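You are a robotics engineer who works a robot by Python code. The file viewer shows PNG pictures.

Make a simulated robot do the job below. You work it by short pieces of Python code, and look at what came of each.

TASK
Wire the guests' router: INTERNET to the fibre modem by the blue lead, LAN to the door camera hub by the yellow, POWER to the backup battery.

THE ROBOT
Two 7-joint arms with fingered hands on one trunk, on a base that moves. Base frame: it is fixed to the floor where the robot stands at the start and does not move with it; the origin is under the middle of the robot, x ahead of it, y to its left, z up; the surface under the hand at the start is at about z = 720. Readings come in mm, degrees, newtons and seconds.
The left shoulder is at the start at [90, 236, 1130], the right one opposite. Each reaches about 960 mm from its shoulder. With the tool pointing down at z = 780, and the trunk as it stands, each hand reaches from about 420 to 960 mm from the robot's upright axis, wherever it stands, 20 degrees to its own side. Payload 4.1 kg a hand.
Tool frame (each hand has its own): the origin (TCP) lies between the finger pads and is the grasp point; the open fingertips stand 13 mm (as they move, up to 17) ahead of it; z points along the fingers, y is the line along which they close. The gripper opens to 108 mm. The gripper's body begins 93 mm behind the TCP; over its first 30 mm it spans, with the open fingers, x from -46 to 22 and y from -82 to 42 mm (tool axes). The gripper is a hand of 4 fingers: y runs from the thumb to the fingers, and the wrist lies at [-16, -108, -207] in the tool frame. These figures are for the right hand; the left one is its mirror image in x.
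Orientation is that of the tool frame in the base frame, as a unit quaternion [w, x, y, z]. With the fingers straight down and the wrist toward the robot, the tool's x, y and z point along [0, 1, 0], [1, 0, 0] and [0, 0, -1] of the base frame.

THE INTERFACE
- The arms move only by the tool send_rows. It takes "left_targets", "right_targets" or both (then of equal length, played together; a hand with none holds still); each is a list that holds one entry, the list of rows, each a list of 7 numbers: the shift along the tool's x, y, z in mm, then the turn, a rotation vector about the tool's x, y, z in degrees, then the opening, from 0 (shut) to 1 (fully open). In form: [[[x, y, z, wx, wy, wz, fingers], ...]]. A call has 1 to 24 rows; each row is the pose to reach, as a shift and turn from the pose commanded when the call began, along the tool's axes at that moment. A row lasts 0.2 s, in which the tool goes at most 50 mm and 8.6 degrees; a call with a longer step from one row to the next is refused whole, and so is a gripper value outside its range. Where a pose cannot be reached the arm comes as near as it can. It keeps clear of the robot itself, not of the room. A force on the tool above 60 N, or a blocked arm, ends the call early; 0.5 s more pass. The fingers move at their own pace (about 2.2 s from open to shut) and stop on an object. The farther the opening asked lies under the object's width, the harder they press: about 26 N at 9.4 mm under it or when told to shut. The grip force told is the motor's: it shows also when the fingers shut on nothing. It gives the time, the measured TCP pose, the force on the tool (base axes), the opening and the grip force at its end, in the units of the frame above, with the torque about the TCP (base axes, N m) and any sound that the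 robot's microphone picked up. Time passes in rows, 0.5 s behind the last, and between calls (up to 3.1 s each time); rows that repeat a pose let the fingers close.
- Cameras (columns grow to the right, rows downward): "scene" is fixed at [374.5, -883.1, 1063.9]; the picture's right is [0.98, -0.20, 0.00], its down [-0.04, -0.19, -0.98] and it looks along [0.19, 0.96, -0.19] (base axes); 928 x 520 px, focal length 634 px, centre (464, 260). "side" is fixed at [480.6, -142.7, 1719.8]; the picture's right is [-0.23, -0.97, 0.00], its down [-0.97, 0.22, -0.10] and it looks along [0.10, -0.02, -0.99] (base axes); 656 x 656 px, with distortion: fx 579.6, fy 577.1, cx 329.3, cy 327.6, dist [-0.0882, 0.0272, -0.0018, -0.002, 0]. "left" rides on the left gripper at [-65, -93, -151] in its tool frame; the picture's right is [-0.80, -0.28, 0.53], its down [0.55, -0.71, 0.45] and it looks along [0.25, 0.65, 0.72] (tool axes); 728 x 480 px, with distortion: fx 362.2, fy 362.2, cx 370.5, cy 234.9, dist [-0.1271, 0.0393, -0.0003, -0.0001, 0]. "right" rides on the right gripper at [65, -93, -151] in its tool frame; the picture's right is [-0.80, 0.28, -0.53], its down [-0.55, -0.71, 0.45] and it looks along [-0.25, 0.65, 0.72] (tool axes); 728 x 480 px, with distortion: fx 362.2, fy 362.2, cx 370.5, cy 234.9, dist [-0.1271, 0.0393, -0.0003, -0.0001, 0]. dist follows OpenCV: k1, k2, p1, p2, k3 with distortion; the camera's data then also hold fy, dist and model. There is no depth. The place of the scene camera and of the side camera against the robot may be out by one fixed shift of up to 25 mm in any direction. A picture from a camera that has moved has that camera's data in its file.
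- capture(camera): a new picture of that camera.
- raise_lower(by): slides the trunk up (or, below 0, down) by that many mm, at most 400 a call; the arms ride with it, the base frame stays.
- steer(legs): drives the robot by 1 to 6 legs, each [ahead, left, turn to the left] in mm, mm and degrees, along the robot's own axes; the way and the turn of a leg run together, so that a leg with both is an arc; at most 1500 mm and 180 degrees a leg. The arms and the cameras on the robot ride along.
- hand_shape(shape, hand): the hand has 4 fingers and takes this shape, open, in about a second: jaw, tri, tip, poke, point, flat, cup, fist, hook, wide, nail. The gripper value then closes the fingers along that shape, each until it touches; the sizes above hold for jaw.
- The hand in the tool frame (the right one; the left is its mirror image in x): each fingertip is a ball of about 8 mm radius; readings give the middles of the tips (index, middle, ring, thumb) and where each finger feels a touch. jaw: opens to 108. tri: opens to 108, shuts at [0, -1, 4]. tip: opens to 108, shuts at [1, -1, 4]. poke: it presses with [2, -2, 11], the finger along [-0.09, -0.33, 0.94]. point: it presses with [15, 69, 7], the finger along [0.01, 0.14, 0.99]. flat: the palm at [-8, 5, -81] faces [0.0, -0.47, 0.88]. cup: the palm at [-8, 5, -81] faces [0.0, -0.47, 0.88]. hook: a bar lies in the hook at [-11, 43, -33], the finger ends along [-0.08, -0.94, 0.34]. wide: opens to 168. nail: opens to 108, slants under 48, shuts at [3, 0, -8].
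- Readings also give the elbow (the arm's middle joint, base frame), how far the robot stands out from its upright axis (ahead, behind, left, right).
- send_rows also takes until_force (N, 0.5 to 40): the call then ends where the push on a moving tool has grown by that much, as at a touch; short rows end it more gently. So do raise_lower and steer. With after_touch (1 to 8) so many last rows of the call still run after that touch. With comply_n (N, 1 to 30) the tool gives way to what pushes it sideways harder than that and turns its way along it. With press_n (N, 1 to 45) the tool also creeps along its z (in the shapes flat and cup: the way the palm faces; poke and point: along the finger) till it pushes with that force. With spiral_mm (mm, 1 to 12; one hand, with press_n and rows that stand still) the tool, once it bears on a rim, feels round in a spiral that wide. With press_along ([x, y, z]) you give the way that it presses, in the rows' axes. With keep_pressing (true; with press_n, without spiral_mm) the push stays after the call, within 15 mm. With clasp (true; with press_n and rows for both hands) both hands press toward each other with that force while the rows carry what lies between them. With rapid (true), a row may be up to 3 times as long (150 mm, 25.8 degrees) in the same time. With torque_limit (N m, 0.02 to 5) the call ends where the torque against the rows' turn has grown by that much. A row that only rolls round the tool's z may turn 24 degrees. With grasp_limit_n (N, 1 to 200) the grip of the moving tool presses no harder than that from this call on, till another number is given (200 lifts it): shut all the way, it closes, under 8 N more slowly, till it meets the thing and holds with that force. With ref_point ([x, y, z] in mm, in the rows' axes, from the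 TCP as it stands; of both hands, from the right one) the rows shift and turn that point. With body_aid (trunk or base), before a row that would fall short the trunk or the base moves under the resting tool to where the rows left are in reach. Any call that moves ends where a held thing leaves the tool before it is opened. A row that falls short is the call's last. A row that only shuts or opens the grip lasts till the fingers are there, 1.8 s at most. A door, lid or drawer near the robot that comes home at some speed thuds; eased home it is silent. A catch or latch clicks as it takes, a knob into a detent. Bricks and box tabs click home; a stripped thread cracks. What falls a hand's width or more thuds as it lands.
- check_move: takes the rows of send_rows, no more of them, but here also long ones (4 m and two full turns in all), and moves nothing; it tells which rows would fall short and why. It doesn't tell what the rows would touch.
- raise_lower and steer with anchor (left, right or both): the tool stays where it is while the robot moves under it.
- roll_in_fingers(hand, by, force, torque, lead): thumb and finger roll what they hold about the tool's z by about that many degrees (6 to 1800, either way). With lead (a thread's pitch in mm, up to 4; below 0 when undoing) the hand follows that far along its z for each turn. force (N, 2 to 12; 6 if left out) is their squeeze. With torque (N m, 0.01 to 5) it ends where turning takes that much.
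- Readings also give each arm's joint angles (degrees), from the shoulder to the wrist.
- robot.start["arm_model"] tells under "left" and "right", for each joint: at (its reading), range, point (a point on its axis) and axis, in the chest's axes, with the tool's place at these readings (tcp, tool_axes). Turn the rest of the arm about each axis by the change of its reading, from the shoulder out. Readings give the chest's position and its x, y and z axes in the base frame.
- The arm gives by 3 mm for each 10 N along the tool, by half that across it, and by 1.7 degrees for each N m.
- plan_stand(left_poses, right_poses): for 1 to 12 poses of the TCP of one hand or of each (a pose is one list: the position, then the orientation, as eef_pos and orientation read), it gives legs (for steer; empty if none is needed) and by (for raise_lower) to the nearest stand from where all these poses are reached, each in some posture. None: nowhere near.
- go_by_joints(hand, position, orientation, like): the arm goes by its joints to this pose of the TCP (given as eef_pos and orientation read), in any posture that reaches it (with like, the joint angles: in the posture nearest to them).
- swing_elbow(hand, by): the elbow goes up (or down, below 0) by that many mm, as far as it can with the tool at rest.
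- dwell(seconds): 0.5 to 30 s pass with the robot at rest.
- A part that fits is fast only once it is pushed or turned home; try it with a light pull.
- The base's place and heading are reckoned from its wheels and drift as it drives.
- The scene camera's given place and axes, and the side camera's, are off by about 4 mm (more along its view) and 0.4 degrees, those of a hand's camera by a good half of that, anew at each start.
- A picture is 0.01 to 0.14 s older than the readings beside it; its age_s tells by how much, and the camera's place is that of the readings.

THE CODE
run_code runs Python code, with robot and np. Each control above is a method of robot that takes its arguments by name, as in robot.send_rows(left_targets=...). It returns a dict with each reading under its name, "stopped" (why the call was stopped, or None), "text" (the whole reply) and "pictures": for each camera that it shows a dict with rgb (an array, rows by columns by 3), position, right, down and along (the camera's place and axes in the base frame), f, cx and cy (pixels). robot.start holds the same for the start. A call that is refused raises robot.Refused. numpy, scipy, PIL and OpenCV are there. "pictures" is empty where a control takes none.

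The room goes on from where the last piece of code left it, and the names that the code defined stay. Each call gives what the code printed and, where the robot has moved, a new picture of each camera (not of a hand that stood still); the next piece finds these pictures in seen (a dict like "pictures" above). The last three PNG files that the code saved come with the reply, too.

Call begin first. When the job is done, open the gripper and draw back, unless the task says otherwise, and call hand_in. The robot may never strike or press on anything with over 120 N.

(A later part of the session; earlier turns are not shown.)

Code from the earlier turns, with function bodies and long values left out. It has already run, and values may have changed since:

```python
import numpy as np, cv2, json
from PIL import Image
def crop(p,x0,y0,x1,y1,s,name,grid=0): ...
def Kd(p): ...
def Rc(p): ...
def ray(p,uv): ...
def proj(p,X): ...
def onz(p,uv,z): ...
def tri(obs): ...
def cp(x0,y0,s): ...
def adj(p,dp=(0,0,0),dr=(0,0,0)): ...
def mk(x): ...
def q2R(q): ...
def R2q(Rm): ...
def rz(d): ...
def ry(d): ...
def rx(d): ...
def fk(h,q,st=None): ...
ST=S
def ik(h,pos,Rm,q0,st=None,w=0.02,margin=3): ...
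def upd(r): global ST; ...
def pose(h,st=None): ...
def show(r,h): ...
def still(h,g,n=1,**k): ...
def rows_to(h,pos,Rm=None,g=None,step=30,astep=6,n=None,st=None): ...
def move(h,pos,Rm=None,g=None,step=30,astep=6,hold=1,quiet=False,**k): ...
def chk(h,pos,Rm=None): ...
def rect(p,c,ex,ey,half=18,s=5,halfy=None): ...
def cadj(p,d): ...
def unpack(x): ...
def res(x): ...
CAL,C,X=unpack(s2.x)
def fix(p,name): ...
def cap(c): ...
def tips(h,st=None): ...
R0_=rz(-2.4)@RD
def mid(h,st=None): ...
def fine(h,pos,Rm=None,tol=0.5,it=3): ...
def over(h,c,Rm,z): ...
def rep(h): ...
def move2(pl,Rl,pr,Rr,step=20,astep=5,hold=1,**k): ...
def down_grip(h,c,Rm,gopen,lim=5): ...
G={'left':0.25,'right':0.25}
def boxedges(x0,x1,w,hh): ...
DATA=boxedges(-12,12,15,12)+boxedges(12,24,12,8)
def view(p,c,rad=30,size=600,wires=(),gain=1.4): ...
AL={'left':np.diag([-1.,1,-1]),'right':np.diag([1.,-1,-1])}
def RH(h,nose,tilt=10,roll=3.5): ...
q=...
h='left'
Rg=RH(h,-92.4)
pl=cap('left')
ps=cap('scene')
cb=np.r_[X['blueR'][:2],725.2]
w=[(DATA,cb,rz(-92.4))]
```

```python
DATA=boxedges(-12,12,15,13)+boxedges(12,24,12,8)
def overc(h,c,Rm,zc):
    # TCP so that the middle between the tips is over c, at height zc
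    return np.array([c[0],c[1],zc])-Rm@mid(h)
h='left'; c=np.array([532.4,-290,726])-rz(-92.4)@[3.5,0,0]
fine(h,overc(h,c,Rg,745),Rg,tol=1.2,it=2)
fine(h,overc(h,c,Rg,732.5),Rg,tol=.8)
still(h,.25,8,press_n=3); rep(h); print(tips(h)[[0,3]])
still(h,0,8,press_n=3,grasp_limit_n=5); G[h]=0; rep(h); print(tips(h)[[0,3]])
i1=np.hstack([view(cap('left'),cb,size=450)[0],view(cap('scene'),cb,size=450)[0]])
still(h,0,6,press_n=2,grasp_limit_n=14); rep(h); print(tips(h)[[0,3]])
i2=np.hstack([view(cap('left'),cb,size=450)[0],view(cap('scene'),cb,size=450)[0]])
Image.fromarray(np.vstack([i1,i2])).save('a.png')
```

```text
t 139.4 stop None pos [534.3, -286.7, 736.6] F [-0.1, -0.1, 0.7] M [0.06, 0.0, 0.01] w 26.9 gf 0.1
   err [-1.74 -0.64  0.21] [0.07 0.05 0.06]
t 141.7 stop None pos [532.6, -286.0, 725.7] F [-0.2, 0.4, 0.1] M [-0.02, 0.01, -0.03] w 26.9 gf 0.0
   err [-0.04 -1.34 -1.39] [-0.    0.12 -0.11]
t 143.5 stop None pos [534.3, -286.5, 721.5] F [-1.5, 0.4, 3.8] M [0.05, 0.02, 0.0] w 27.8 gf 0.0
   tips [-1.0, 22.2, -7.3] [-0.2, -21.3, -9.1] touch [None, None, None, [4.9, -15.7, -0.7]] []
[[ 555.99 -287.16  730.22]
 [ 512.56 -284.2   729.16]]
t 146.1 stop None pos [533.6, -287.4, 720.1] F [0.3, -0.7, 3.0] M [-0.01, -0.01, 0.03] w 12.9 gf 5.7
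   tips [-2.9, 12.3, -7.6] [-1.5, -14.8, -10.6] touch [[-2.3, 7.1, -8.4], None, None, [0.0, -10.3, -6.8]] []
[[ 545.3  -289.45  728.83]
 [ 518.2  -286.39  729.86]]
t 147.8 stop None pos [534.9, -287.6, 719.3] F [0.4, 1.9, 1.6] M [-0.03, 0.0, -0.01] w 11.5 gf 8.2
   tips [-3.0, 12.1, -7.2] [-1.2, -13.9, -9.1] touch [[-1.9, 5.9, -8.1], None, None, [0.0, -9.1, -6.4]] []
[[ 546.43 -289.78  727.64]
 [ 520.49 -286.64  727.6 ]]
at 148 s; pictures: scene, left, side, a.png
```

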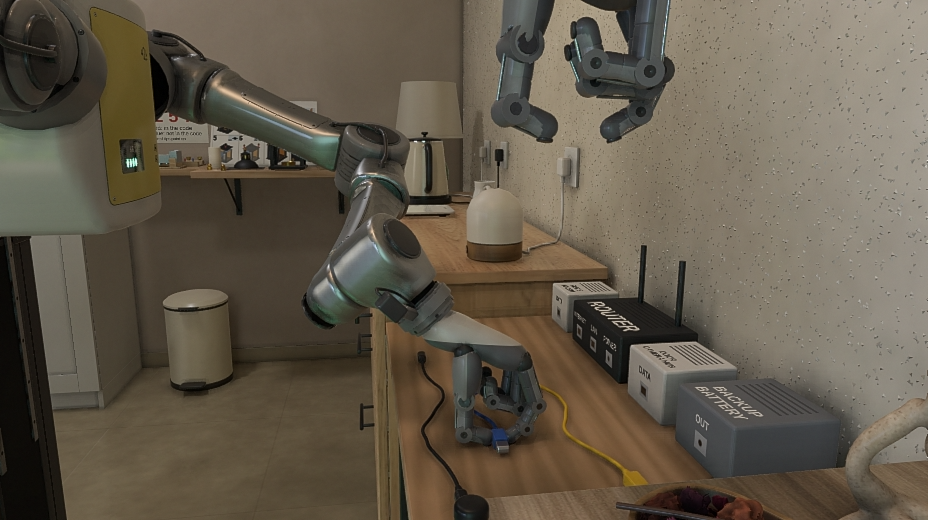

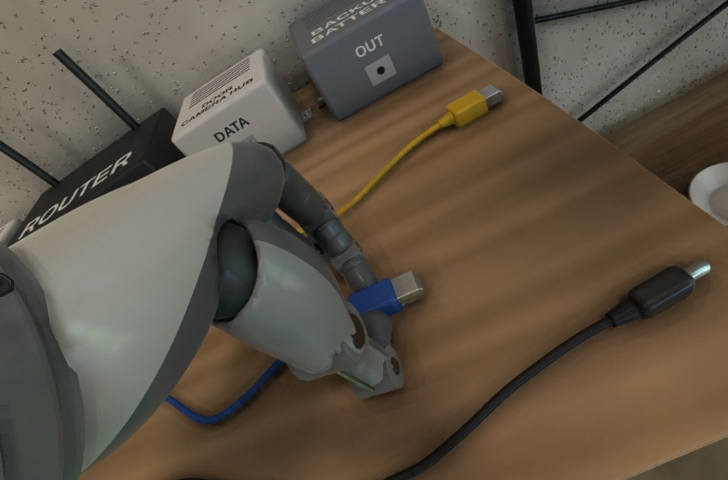

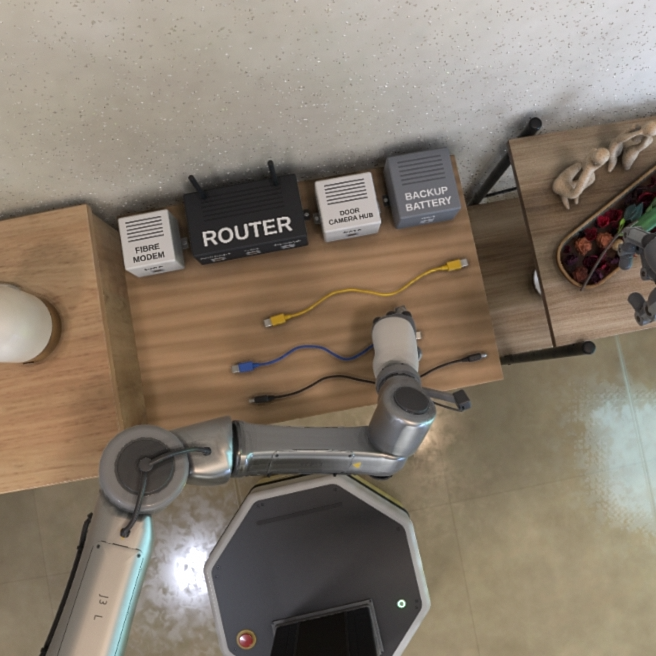

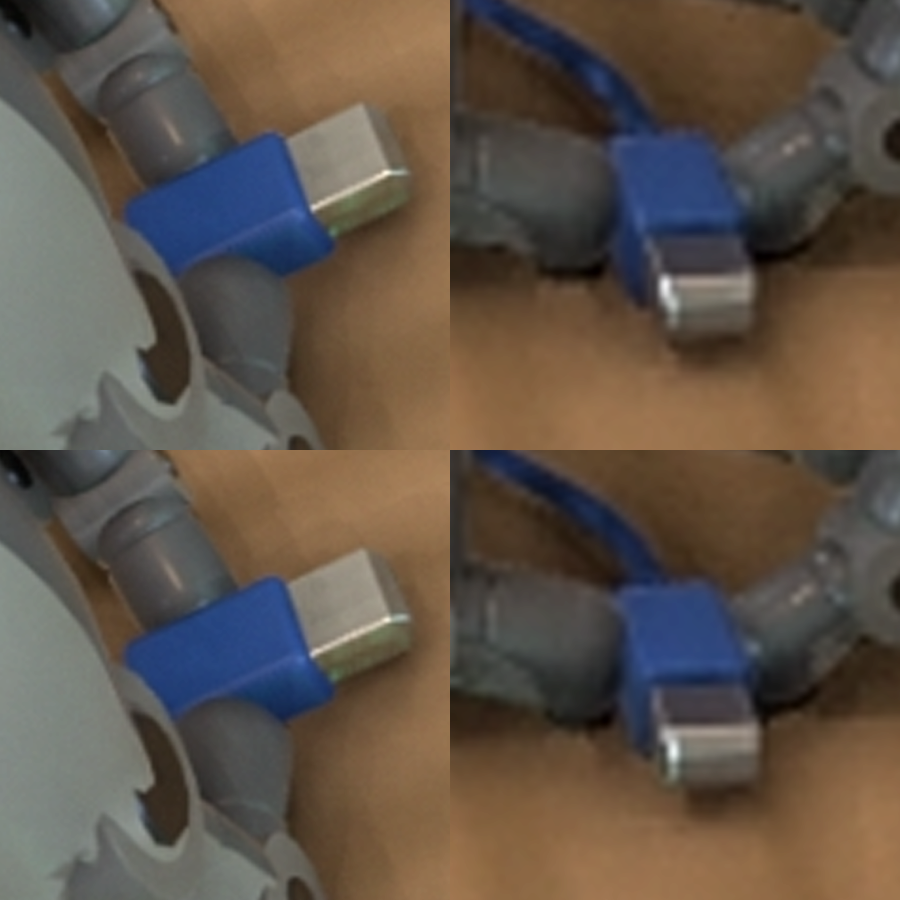

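```python
h='left'
p0,R0g=pose(h); pl0=cap('left')
move(h,p0+[0,0,6],None,step=2,hold=2); rep(h)
if not ST['stopped']:
    move(h,p0+[0,2,28],None,step=6,hold=4); rep(h)
pl=cap('left'); ps=cap('scene'); p1,R1=pose(h)
cb=np.array([533.6,-290.5,725.8]); Rb=rz(-92.4)
ct=R0g.T@(cb-p0); Rt=R0g.T@Rb
w=[(DATA,p1+R1@ct,R1@Rt)]
Image.fromarray(np.hstack([view(pl0,cb,wires=[(DATA,cb,Rb)],size=470)[0],view(pl,w[0][1],wires=w,size=470)[0],view(ps,w[0][1],wires=w,size=470)[0]])).save('a.png')
```

```text
t 149.0 stop None pos [533.8, -287.2, 724.9] F [-0.4, -0.1, -0.7] M [0.01, -0.01, -0.04] w 11.0 gf 6.2
t 149.0 stop None pos [533.8, -287.2, 724.9] F [-0.4, -0.1, -0.7] M [0.01, -0.01, -0.04] w 11.0 gf 6.2
   tips [-3.0, 12.1, -7.2] [-0.5, -14.8, -8.7] touch [[-3.1, 7.0, -8.1], None, None, [-0.4, -8.6, -9.6]] []
t 150.7 stop None pos [535.1, -285.1, 747.0] F [-0.2, 0.7, -0.6] M [0.02, 0.01, 0.0] w 11.0 gf 6.5
t 150.7 stop None pos [535.1, -285.1, 747.0] F [-0.2, 0.7, -0.6] M [0.02, 0.01, 0.0] w 11.0 gf 6.5
   tips [-3.0, 12.1, -7.2] [-0.5, -14.8, -8.7] touch [[-2.9, 6.9, -8.5], None, None, [-1.5, -7.6, -9.3]] []
at 151 s; pictures: scene, left, side, a.png
```

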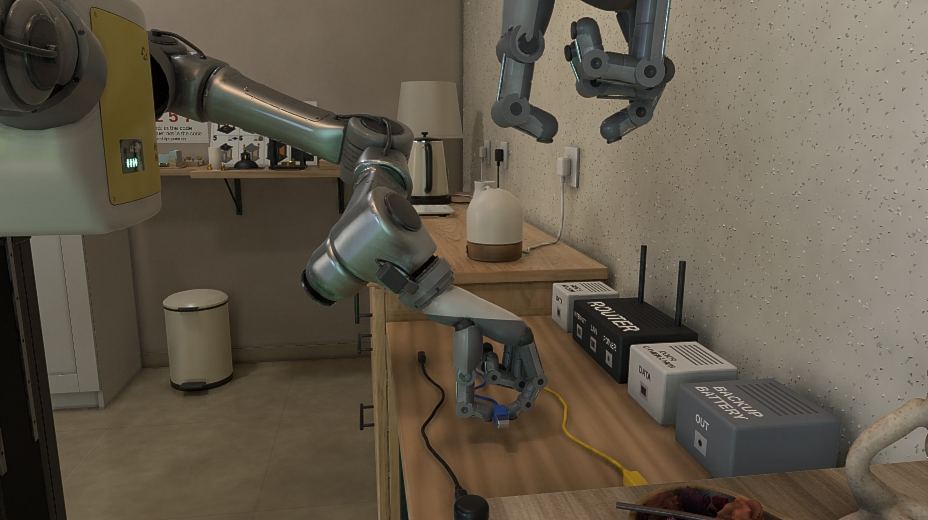

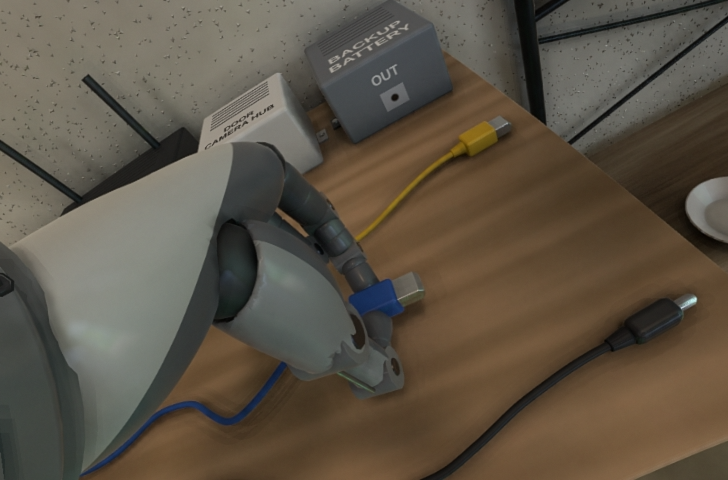

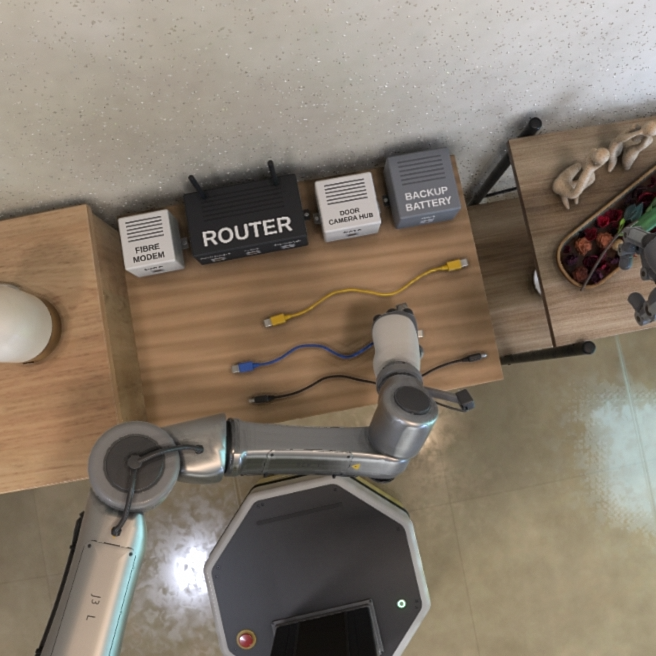

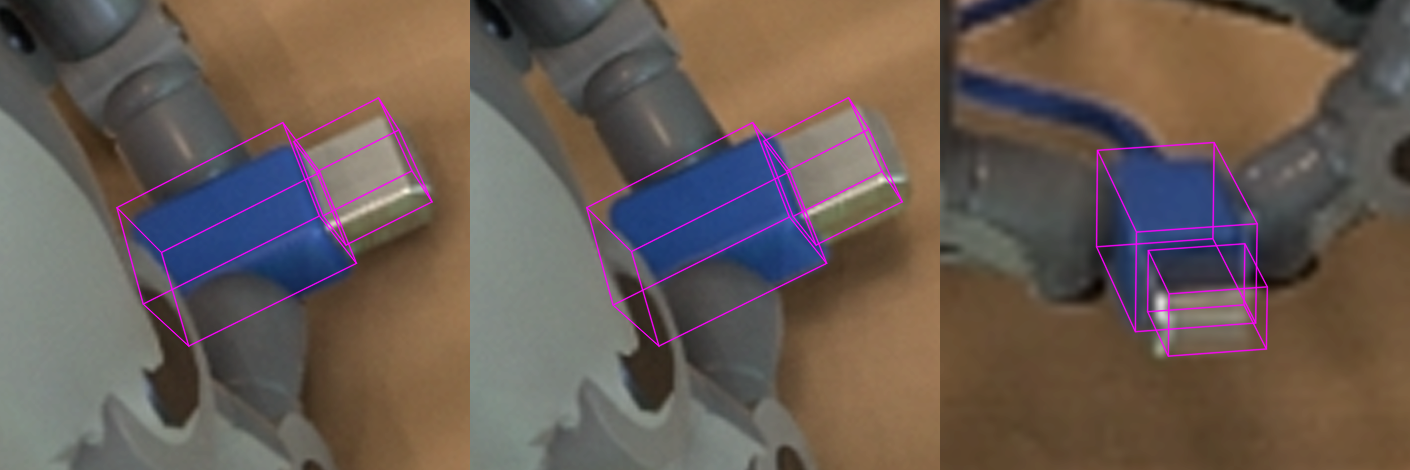

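```python
h='left'
for lim in (16,25):
    still(h,0,8,grasp_limit_n=lim); rep(h)
print(ST['text'])
pl=cap('left'); ps=cap('scene'); p1,R1=pose(h)
w=[(DATA,p1+R1@ct,R1@Rt)]
Image.fromarray(np.hstack([view(pl,w[0][1],wires=w,size=470)[0],view(ps,w[0][1],wires=w,size=470)[0],view(ps,w[0][1],rad=60,size=470)[0]])).save('a.png')
```

```text
t 152.4 stop None pos [535.1, -285.2, 747.0] F [-0.7, -0.3, 1.0] M [0.01, -0.04, 0.03] w 11.4 gf 7.0
   tips [-3.0, 11.9, -8.2] [-0.3, -14.4, -8.9] touch [[-3.3, 6.8, -8.1], None, None, [-0.6, -7.9, -8.7]] []
t 154.1 stop None pos [535.1, -285.2, 747.0] F [-0.5, 0.4, -0.1] M [-0.04, 0.01, 0.01] w 11.4 gf 11.4
   tips [-3.0, 11.9, -8.2] [-0.3, -14.4, -8.9] touch [[-2.9, 6.6, -7.9], None, None, [-0.9, -8.2, -8.1]] []
clock: 154.1
left_eef_pos: [535.1, -285.2, 747.0]
left_orientation: [0.083, 0.72, 0.688, -0.041]
left_force: [-0.5, 0.4, -0.1]
left_mean force: [-0.04, -0.18, -0.04]
left_moment: [-0.04, 0.01, 0.01]
left_width: 11.4
left_finger_force: 11.4
left_shape: nail
left_fingertips: [[-3.0, 11.9, -8.2], [9.0, -3.0, -63.3], [26.6, -4.1, -71.1], [-0.3, -14.4, -8.9]]
left_touch: [[-2.9, 6.6, -7.9], -, -, [-0.9, -8.2, -8.1]]
left_joint angles: [77.1, -2.4, -94.8, 85.5, 30.2, -78.1, 118.9]
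left_elbow: [428.6, 107.0, 1012.2]
right_eef_pos: [520.0, -517.7, 1040.0]
right_orientation: [0.002, 0.721, 0.693, 0.0]
right_force: [0.0, -0.5, -0.3]
right_mean force: [-0.06, 0.03, 0.05]
right_moment: [0.03, 0.01, 0.01]
right_width: 27.2
right_finger_force: 0.0
right_shape: nail
right_fingertips: [[0.7, 21.7, -8.1], [-9.6, -4.4, -51.4], [-27.6, -6.9, -60.0], [0.1, -21.2, -8.8]]
right_joint angles: [-6.8, 94.9, 21.8, 122.3, 80.6, -69.7, 36.9]
right_elbow: [87.9, -620.8, 1161.1]
left joints allow a turn about the tool's z of: [140.0, -50.0]
trunk travel left (down, up): [-626.0, 314.0]
robot x, y, heading: [-0.2, 0.4, -0.0]
stands out: [588.0, 289.0, 316.0, 698.0]
chest position: [4.2, -3.6, 1118.6]
chest axes: [[1.0, 0.0, -0.0032], [0.0, 1.0, 0.003], [0.0032, -0.003, 1.0]]
at 154 s; pictures: scene, side, a.png
```

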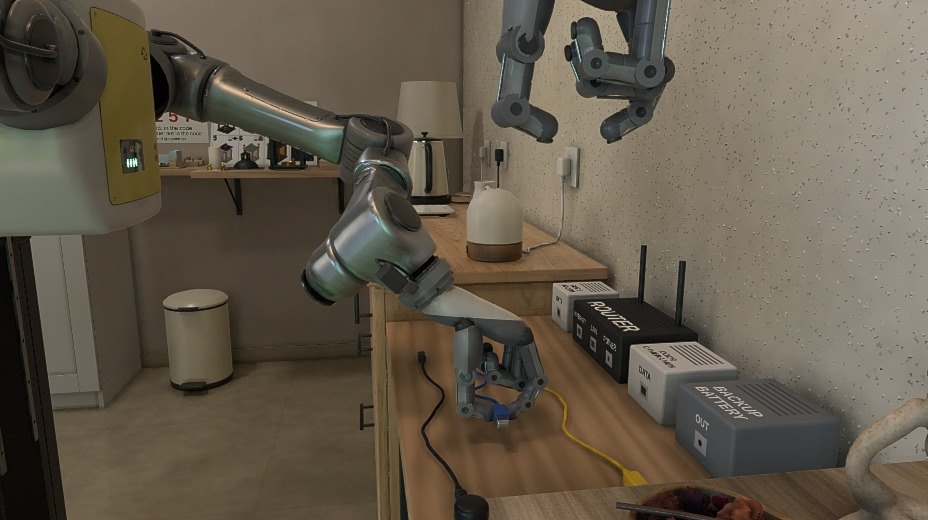

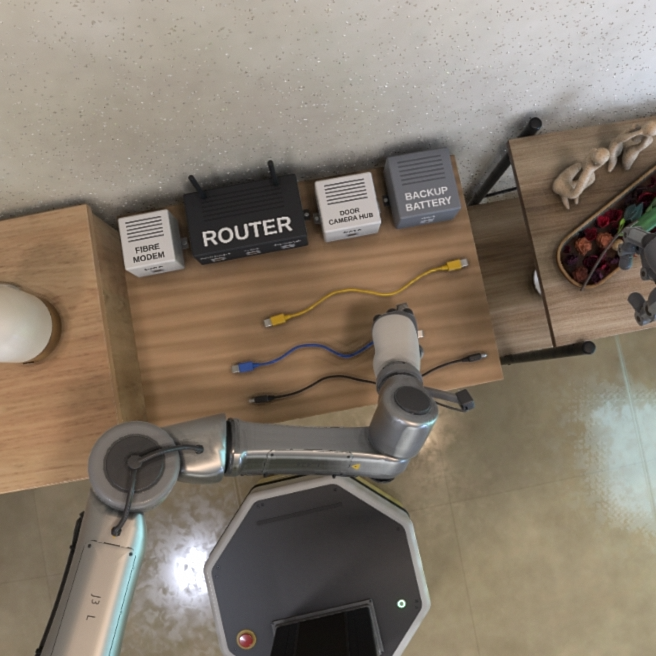

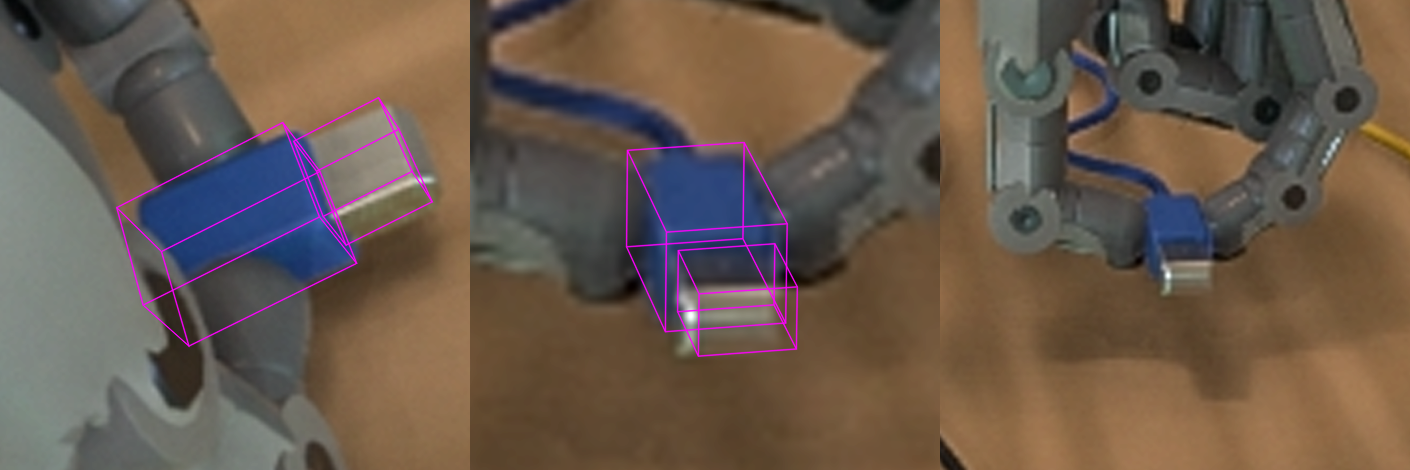

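```python
h='left'
still(h,0,8,grasp_limit_n=36); rep(h)
def inhand(h,ct,Rt,size=470,rad=30,E=None):
    p1,R1=pose(h); w=[(E or DATA,p1+R1@ct,R1@Rt)]
    return np.hstack([view(cap(h),w[0][1],wires=w,size=size,rad=rad)[0],view(cap('scene'),w[0][1],wires=w,size=size,rad=rad)[0]])
i1=inhand(h,ct,Rt)
if not ST['stopped']:
    move(h,[538,-262,820],Rg,step=8,hold=4); rep(h)
i2=inhand(h,ct,Rt)
Image.fromarray(np.vstack([i1,i2])).save('a.png')
```

```text
t 155.8 stop None pos [535.1, -285.2, 747.0] F [-0.2, -0.6, -0.5] M [-0.01, -0.03, 0.01] w 11.4 gf 12.2
   tips [-3.0, 11.9, -8.2] [-0.3, -14.4, -8.9] touch [[-3.6, 6.2, -8.3], None, None, [-1.9, -7.4, -7.8]] []
t 158.7 stop None pos [536.1, -262.8, 821.2] F [-1.3, 0.7, -0.3] M [0.01, 0.02, 0.0] w 10.5 gf 11.7
   err [ 1.9  0.8 -1.2] [-0.01 -0.37 -0.07]
t 158.7 stop None pos [536.1, -262.8, 821.2] F [-1.3, 0.7, -0.3] M [0.01, 0.02, 0.0] w 10.5 gf 11.7
   tips [-1.8, 12.2, -6.5] [-0.3, -14.4, -8.9] touch [[-1.7, 6.9, -8.1], None, None, [-0.3, -7.8, -7.5]] []
at 159 s; pictures: scene, left, side, a.png
```

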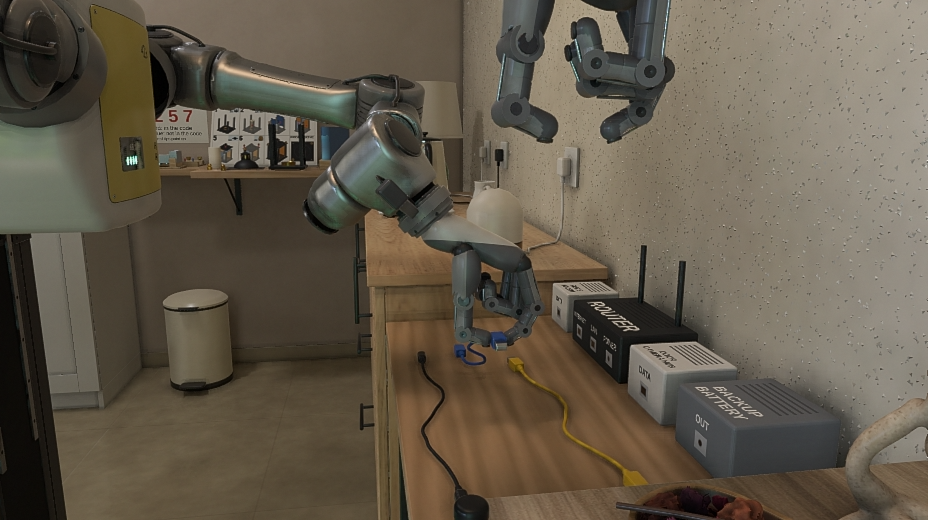

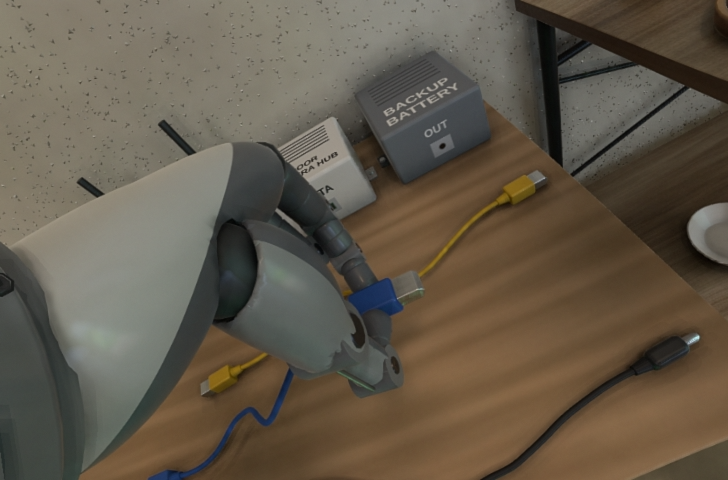

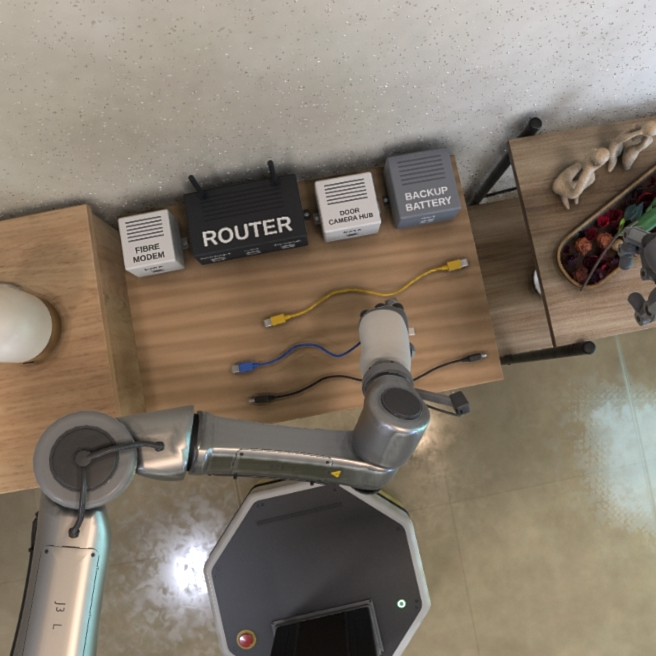

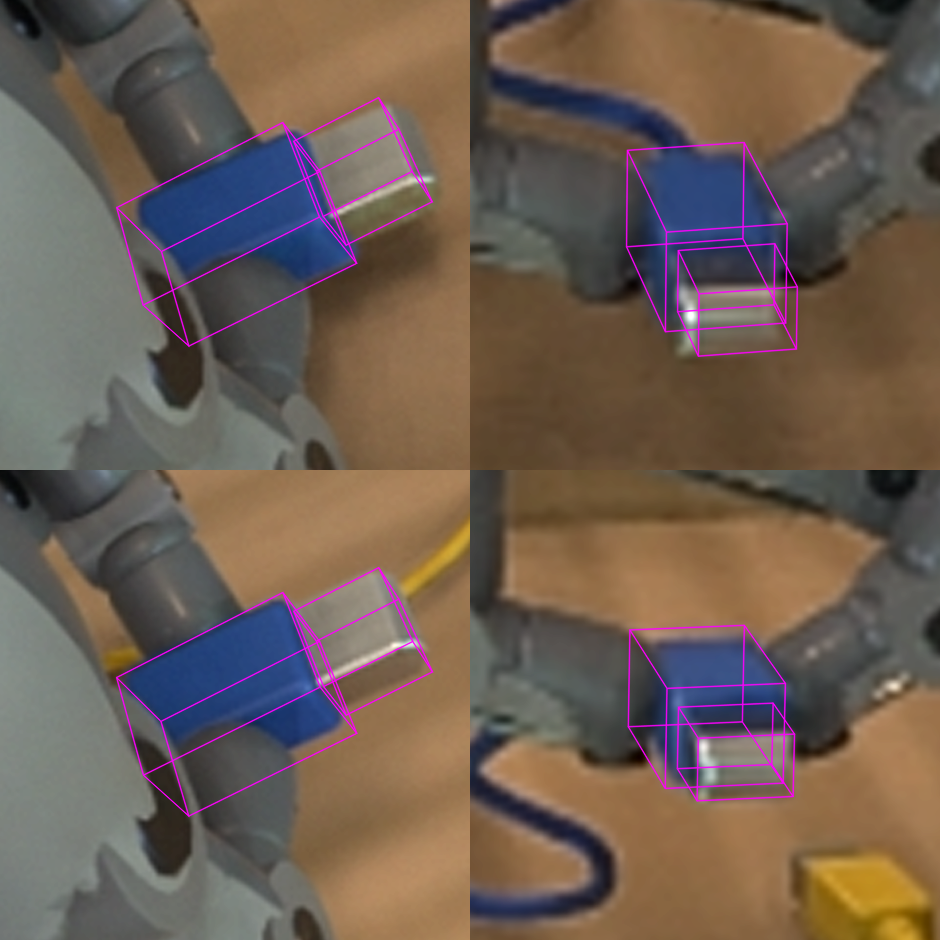

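```python
h='left'
def ok():
    if ST['stopped']: raise RuntimeError(ST['stopped'])
def trunk(by):
    r=upd(robot.raise_lower(by=by)); ok(); return r
move(h,[540,-225,830],Rg,step=10); ok()
trunk(70); rep(h)
move(h,[545,-175,pose(h)[0][2]+5],Rg,step=10); ok()
trunk(60); rep(h)
print(ST['left_elbow'],ST['left_joint angles'])
Image.fromarray(inhand(h,ct,Rt)).save('a.png')
```

```text
t 159.9 stop None pos [542.5, -223.7, 829.6] F [0.4, -0.7, 0.3] M [-0.01, 0.03, -0.02] w 10.5 gf 11.1
   err [-2.5 -1.3  0.4] [-0.08  0.04 -0.11]
t 161.4 stop None pos [541.4, -224.7, 897.4] F [-0.4, 0.4, -0.2] M [-0.01, 0.0, -0.01] w 10.5 gf 11.8
   tips [-1.8, 12.2, -6.5] [-0.3, -14.4, -8.9] touch [[-1.4, 7.0, -7.9], None, None, [-0.1, -8.3, -6.6]] []
t 163.0 stop None pos [545.1, -173.5, 903.9] F [-0.7, -0.4, 0.6] M [-0.02, 0.0, 0.0] w 10.5 gf 11.8
   err [-0.1 -1.5 -1.5] [ 0.08  0.03 -0.1 ]
t 164.6 stop None pos [545.1, -174.4, 964.1] F [0.7, -0.3, -0.1] M [-0.02, 0.05, 0.01] w 10.5 gf 12.2
   tips [-1.8, 12.2, -6.5] [-0.3, -14.4, -8.9] touch [[-1.8, 7.0, -8.2], None, None, [-0.1, -7.8, -7.4]] []
[474.2, 220.3, 1215.3] [83.5, 17.5, -92.3, 111.3, 35.0, -83.2, 121.3]
at 166 s; pictures: scene, right, left, side, a.png
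```

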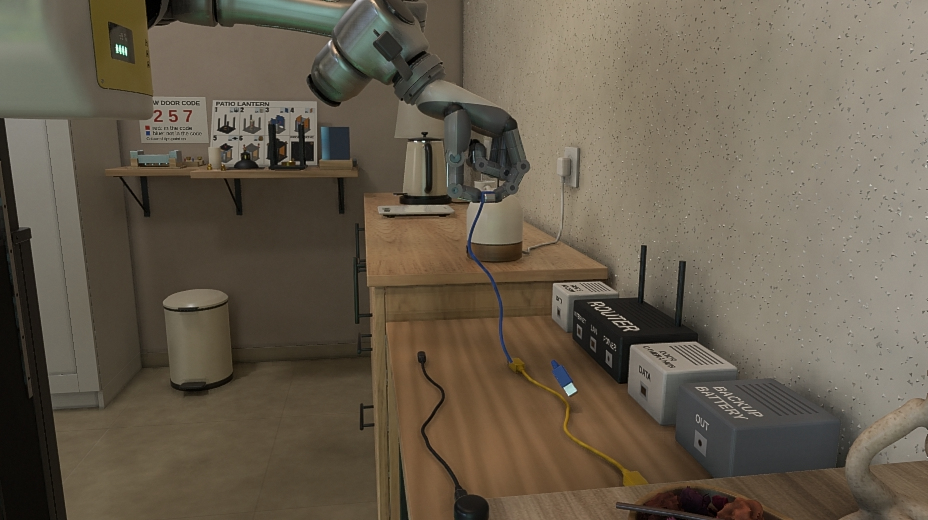

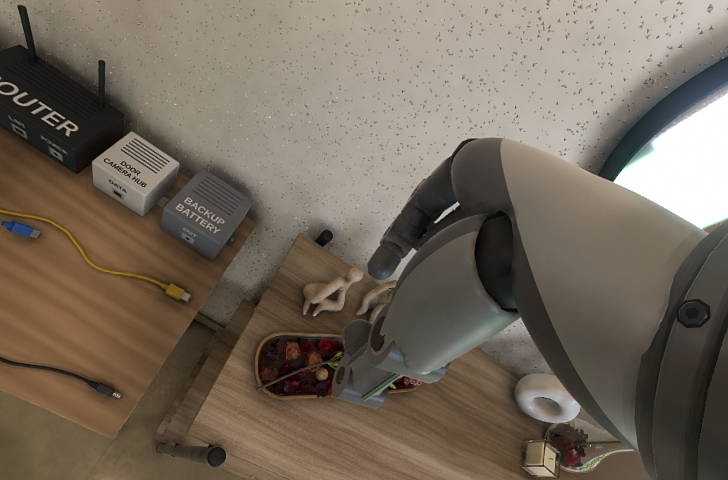

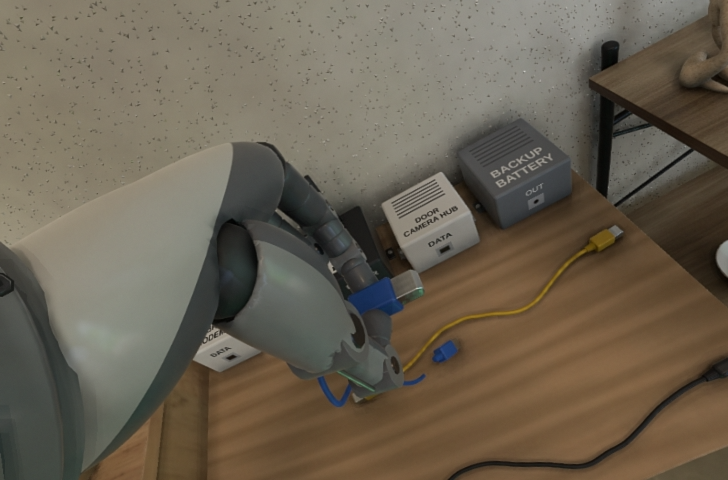

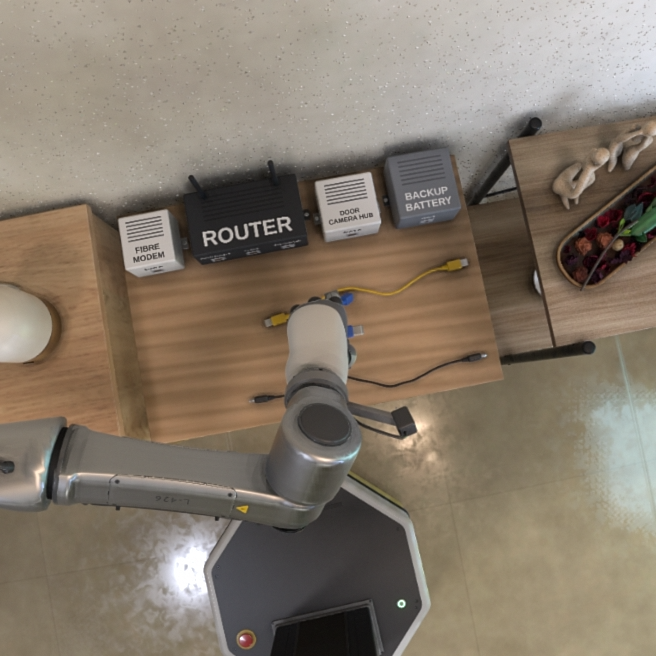

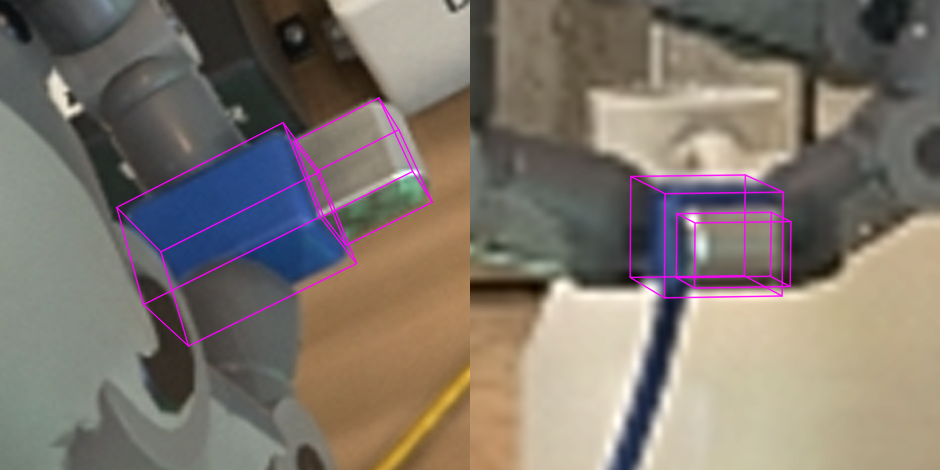

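```python
s0=seen['scene']; l0=seen['left']
r=upd(robot.dwell(seconds=2)); print(r['text'])
s1=cap('scene'); l1=cap('left'); r1=cap('right')
Image.fromarray(np.vstack([np.hstack([crop(s0,440,280,620,420,4,None),crop(s1,440,280,620,420,4,None)]),np.hstack([crop(l0,300,290,480,430,4,None),crop(l1,300,290,480,430,4,None)])])).save('a.png')
```

```text
clock: 171.9
left_eef_pos: [544.4, -174.4, 965.4]
left_orientation: [0.082, 0.72, 0.688, -0.041]
left_force: [-0.2, -0.1, 0.3]
left_mean force: [0.0, -0.03, -0.28]
left_moment: [-0.03, 0.02, 0.02]
left_width: 10.4
left_finger_force: 11.2
left_shape: nail
left_fingertips: [[-1.8, 12.2, -6.5], [9.0, -3.0, -63.3], [26.6, -4.1, -71.1], [-0.3, -14.4, -8.9]]
left_touch: [[-1.9, 6.9, -7.7], -, -, [-0.4, -7.5, -6.9]]
left_joint angles: [83.5, 17.5, -92.3, 111.3, 35.0, -83.2, 121.4]
left_elbow: [474.2, 220.3, 1215.3]
right_eef_pos: [520.8, -517.5, 1170.6]
right_orientation: [0.002, 0.721, 0.692, 0.0]
right_force: [-0.4, 0.3, 0.1]
right_mean force: [-0.21, 0.09, -0.17]
right_moment: [-0.03, -0.01, -0.03]
right_width: 27.2
right_finger_force: 0.0
right_shape: nail
right_fingertips: [[0.7, 21.7, -8.1], [-9.6, -4.4, -51.4], [-27.6, -6.9, -60.0], [0.1, -21.2, -8.8]]
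right_joint angles: [-6.7, 94.7, 22.0, 122.3, 80.6, -70.0, 36.9]
right_elbow: [85.9, -621.2, 1289.6]
trunk travel left (down, up): [-756.0, 184.0]
robot x, y, heading: [-0.2, 0.4, -0.0]
stands out: [598.0, 289.0, 309.0, 697.0]
chest position: [4.2, -3.4, 1248.8]
chest axes: [[1.0, 0.0, -0.0034], [0.0, 1.0, 0.0025], [0.0034, -0.0025, 1.0]]
at 173 s; pictures: scene, side, a.png
```

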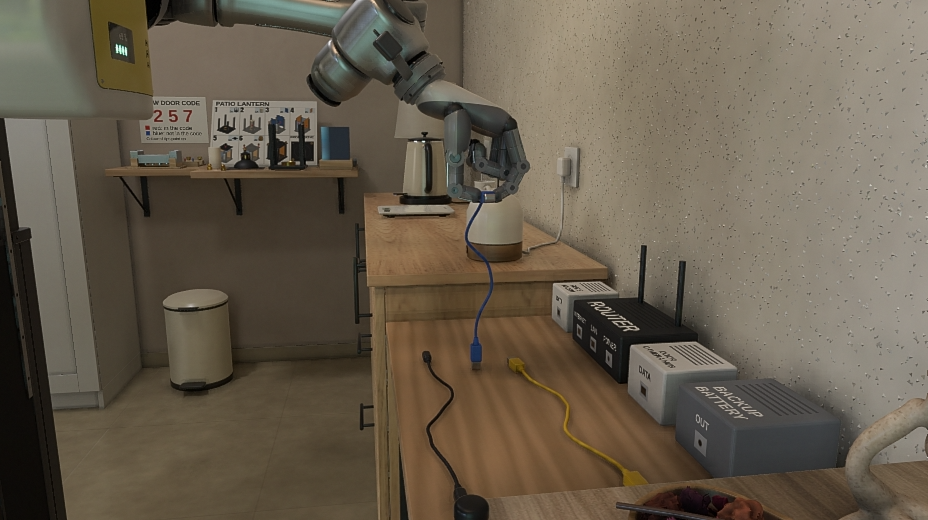

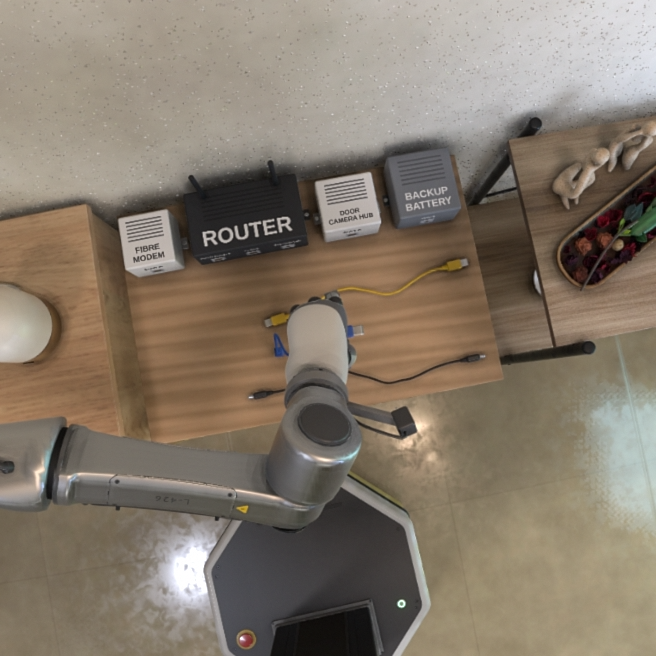

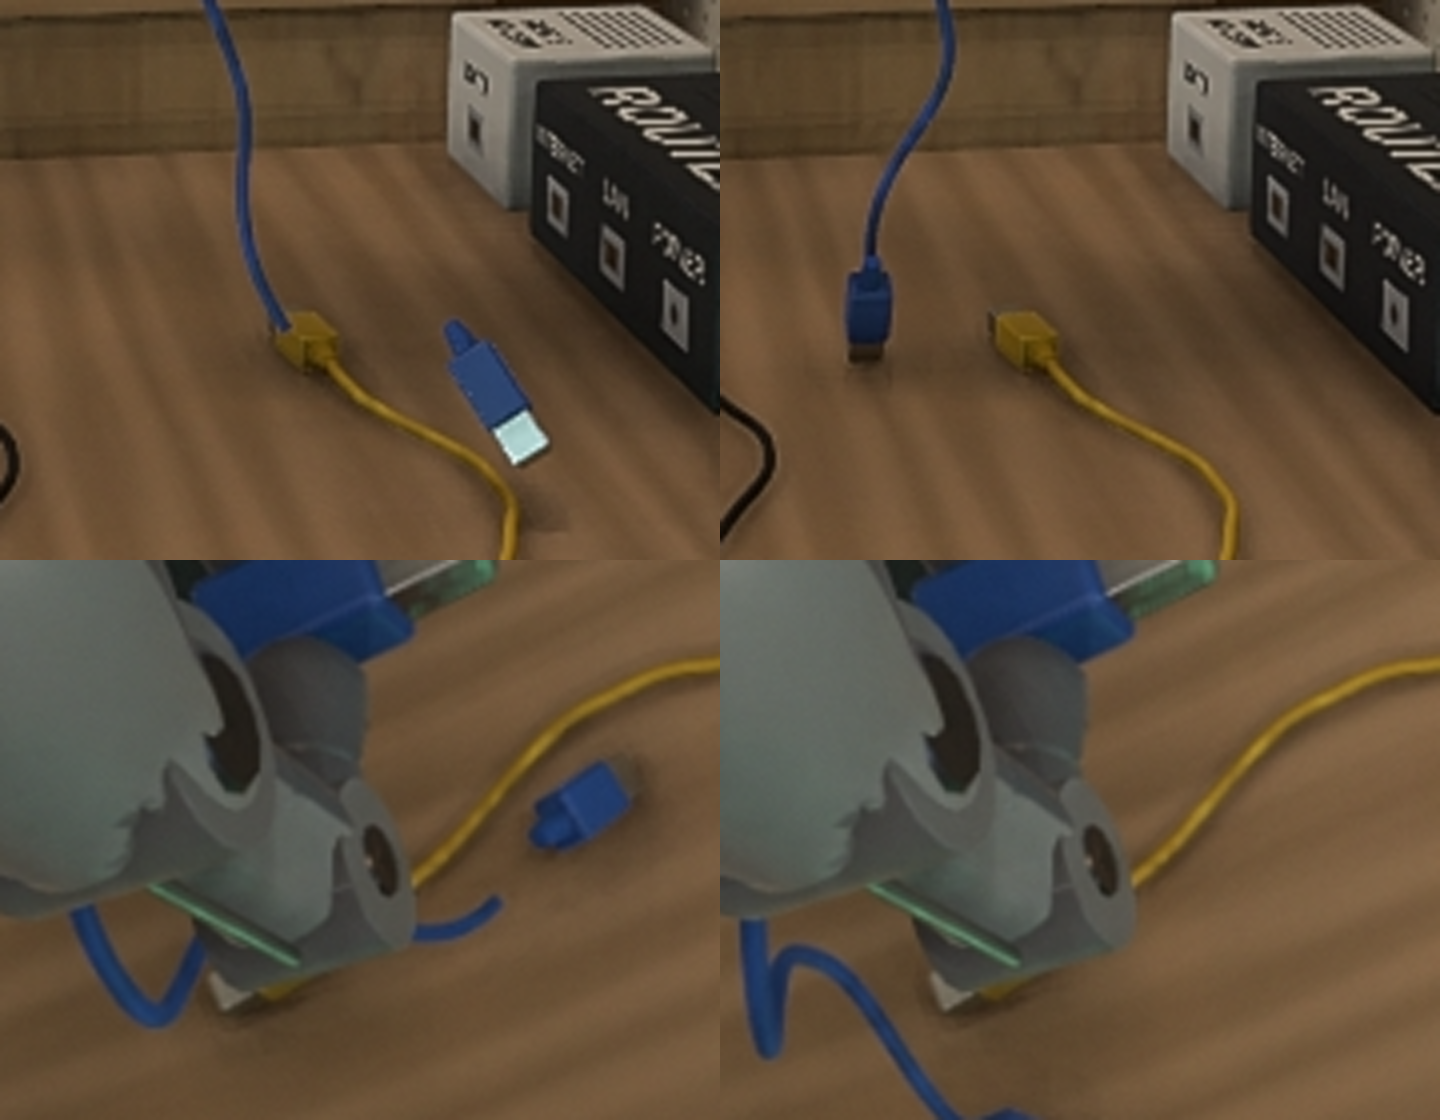

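```python
h='left'
move(h,pose(h)[0]+[0,0,35],Rg,step=4); ok()
r=upd(robot.swing_elbow(hand=h,by=-120)); rep(h); print(ST['left_elbow'],ST['left_joint angles'])
Ri=RH(h,-2.4)
q=ST['left_joint angles']
for pos,n in(([580,-100,1000],-47),([620,-30,1000],-2.4),([650,20,900],-2.4),([690,96,780],-2.4),([720,96,740],-2.4)):
    q,e=ik(h,np.array(pos),RH(h,n),q); P=fk(h,q)[2]; print(pos,n,round(e,1),np.round(q),np.round(P[3]),np.round(P[5]))
print(chk(h,[620,-30,1000],Ri))
```

```text
t 175.1 stop None pos [545.1, -174.2, 999.6] F [-0.4, -0.1, 0.4] M [0.0, 0.0, -0.01] w 9.7 gf 12.1
   err [-0.7 -0.2  0.8] [-0.08  0.04 -0.11]
t 176.6 stop None pos [545.2, -174.3, 999.7] F [-0.2, -0.8, -0.6] M [-0.02, -0.04, 0.0] w 9.6 gf 12.2
   tips [-3.0, 11.5, -8.0] [-0.3, -14.4, -8.9] touch [[-2.0, 7.2, -6.9], None, None, [0.3, -8.0, -6.5]] []
[445.3, 219.2, 1119.7] [68.3, 13.0, -73.3, 111.2, 27.3, -97.0, 102.2]
[580, -100, 1000] -47 0.0 [  84.   15.  -84.  106.   53. -112.  150.] [ 473.  197. 1220.] [ 457. -144. 1194.]
[620, -30, 1000] -2.4 27.5 [  95.   12.  -91.   81.   86. -112.  169.] [ 470.  157. 1285.] [ 592. -152. 1197.]
[650, 20, 900] -2.4 11.0 [  78.   15.  -87.   80.   65. -112.  169.] [ 465.  209. 1175.] [ 603.  -95. 1096.]
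[690, 96, 780] -2.4 0.0 [ 69.  15. -96.  67.  56. -97. 165.] [ 447.  228. 1116.] [633. -22. 974.]
[720, 96, 740] -2.4 0.0 [ 67.   6. -99.  46.  57. -88. 157.] [ 430.  176. 1090.] [663. -22. 934.]
left hand would fall short: row 7, 8 (row 7: joint 6, 7 at its end (1 is at the shoulder); short by 5.0 mm and 3.0 degrees; another posture of the arm reaches the last pose; with body_aid the robot looks for a place from which the rows are in reach)
left fingertips at the last pose, as now bent (base frame): [[621.0, -17.0, 1008.0], [598.0, -34.0, 1061.0], [579.0, -35.0, 1065.0], [618.0, -43.0, 1008.0]]
at 178 s; pictures: scene, left, side
```

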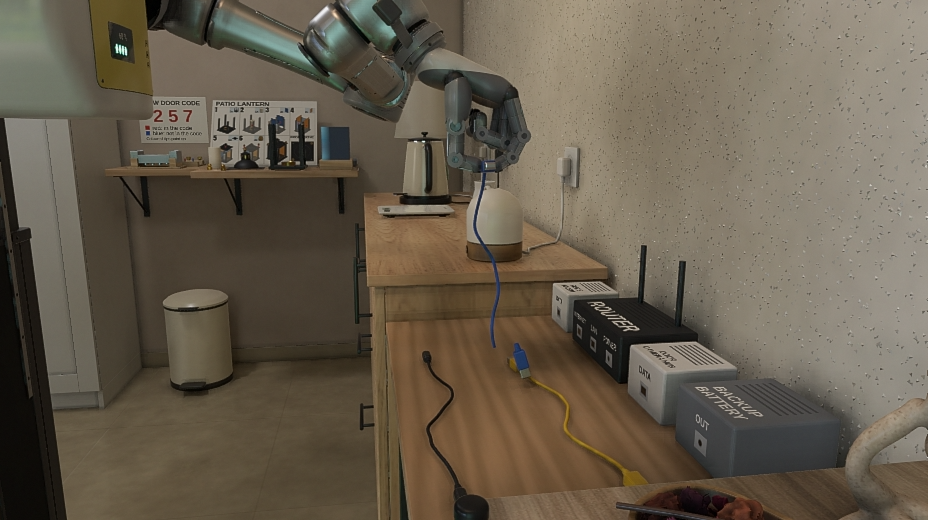

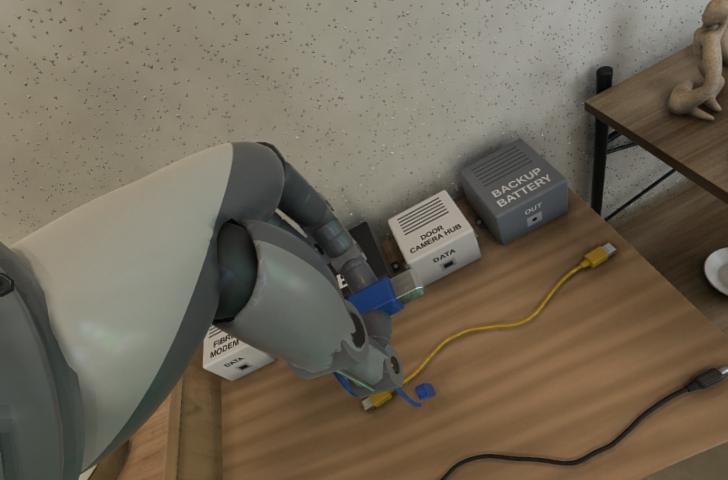

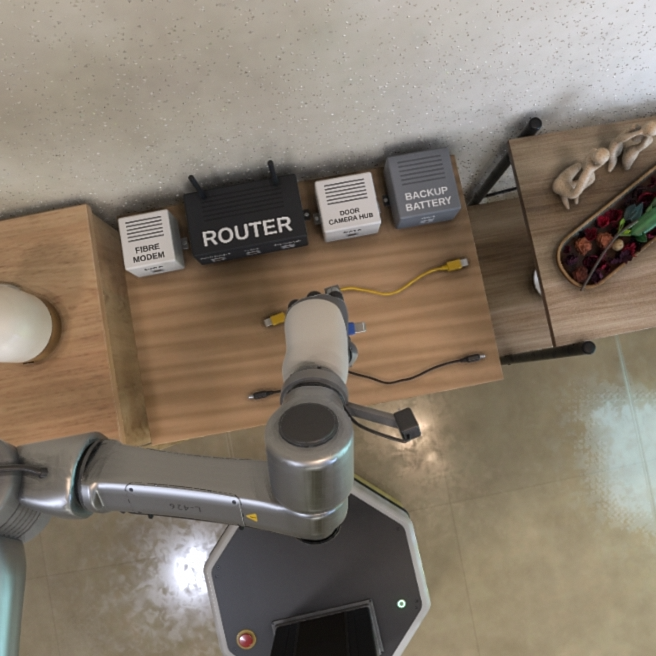

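```python
h='left'
for dz in (0,100):
    st=dict(ST); st['chest position']=np.array(ST['chest position'])+[0,0,dz]
    q=ST['left_joint angles']; print('dz',dz)
    for pos,n in(([575,-130,1000],-55),([598,-112,1000],-25),([598,-112,955],-25),([620,-50,920],-20),([650,20,860],-10),([680,80,790],-2.4)):
        q,e=ik(h,np.array(pos),RH(h,n),q,st=st,margin=1); P=fk(h,q,st)[2]; print(pos,n,round(e,1),np.round(q),np.round(P[3]),np.round(P[5]))
print(chk(h,[598,-112,1000],RH(h,-25)))
```

```text
dz 0
[575, -130, 1000] -55 0.0 [  78.   11.  -79.  104.   42. -114.  138.] [ 463.  185. 1174.] [ 447. -156. 1194.]
[598, -112, 1000] -25 0.0 [  91.    8.  -86.   90.   68. -114.  166.] [ 466.  138. 1249.] [ 500. -199. 1194.]
[598, -112, 955] -25 0.0 [  88.    6.  -89.   88.   66. -111.  167.] [ 462.  134. 1223.] [ 500. -199. 1149.]
[620, -50, 920] -20 0.0 [  83.   12.  -92.   90.   64. -109.  169.] [ 469.  180. 1205.] [ 530. -145. 1114.]
[650, 20, 860] -10 0.0 [  78.   15.  -95.   83.   62. -105.  171.] [ 464.  213. 1171.] [ 578.  -89. 1054.]
[680, 80, 790] -2.4 0.0 [ 72.  14. -98.  70.  60. -98. 169.] [ 453.  221. 1131.] [623. -38. 984.]
dz 100
[575, -130, 1000] -55 0.0 [  59.    5.  -76.   94.   19. -112.  127.] [ 410.  179. 1153.] [ 447. -156. 1194.]
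[598, -112, 1000] -25 0.0 [  76.    3.  -86.   83.   52. -114.  162.] [ 445.  135. 1245.] [ 500. -199. 1194.]
[598, -112, 955] -25 0.0 [  73.    1.  -90.   78.   50. -110.  162.] [ 435.  129. 1224.] [ 500. -199. 1149.]
[620, -50, 920] -20 0.0 [  69.    6.  -91.   78.   48. -107.  163.] [ 438.  171. 1207.] [ 530. -145. 1114.]
[650, 20, 860] -10 0.0 [  65.    8.  -93.   68.   48. -101.  164.] [ 427.  191. 1180.] [ 578.  -89. 1054.]
[680, 80, 790] -2.4 0.0 [ 60.   3. -96.  45.  49. -89. 160.] [ 405.  168. 1149.] [623. -38. 984.]
every row is in reach
left fingertips at the last pose, as now bent (base frame): [[604.0, -101.0, 1008.0], [576.0, -108.0, 1061.0], [558.0, -102.0, 1065.0], [591.0, -124.0, 1008.0]]
at 182 s; pictures: scene, side
```

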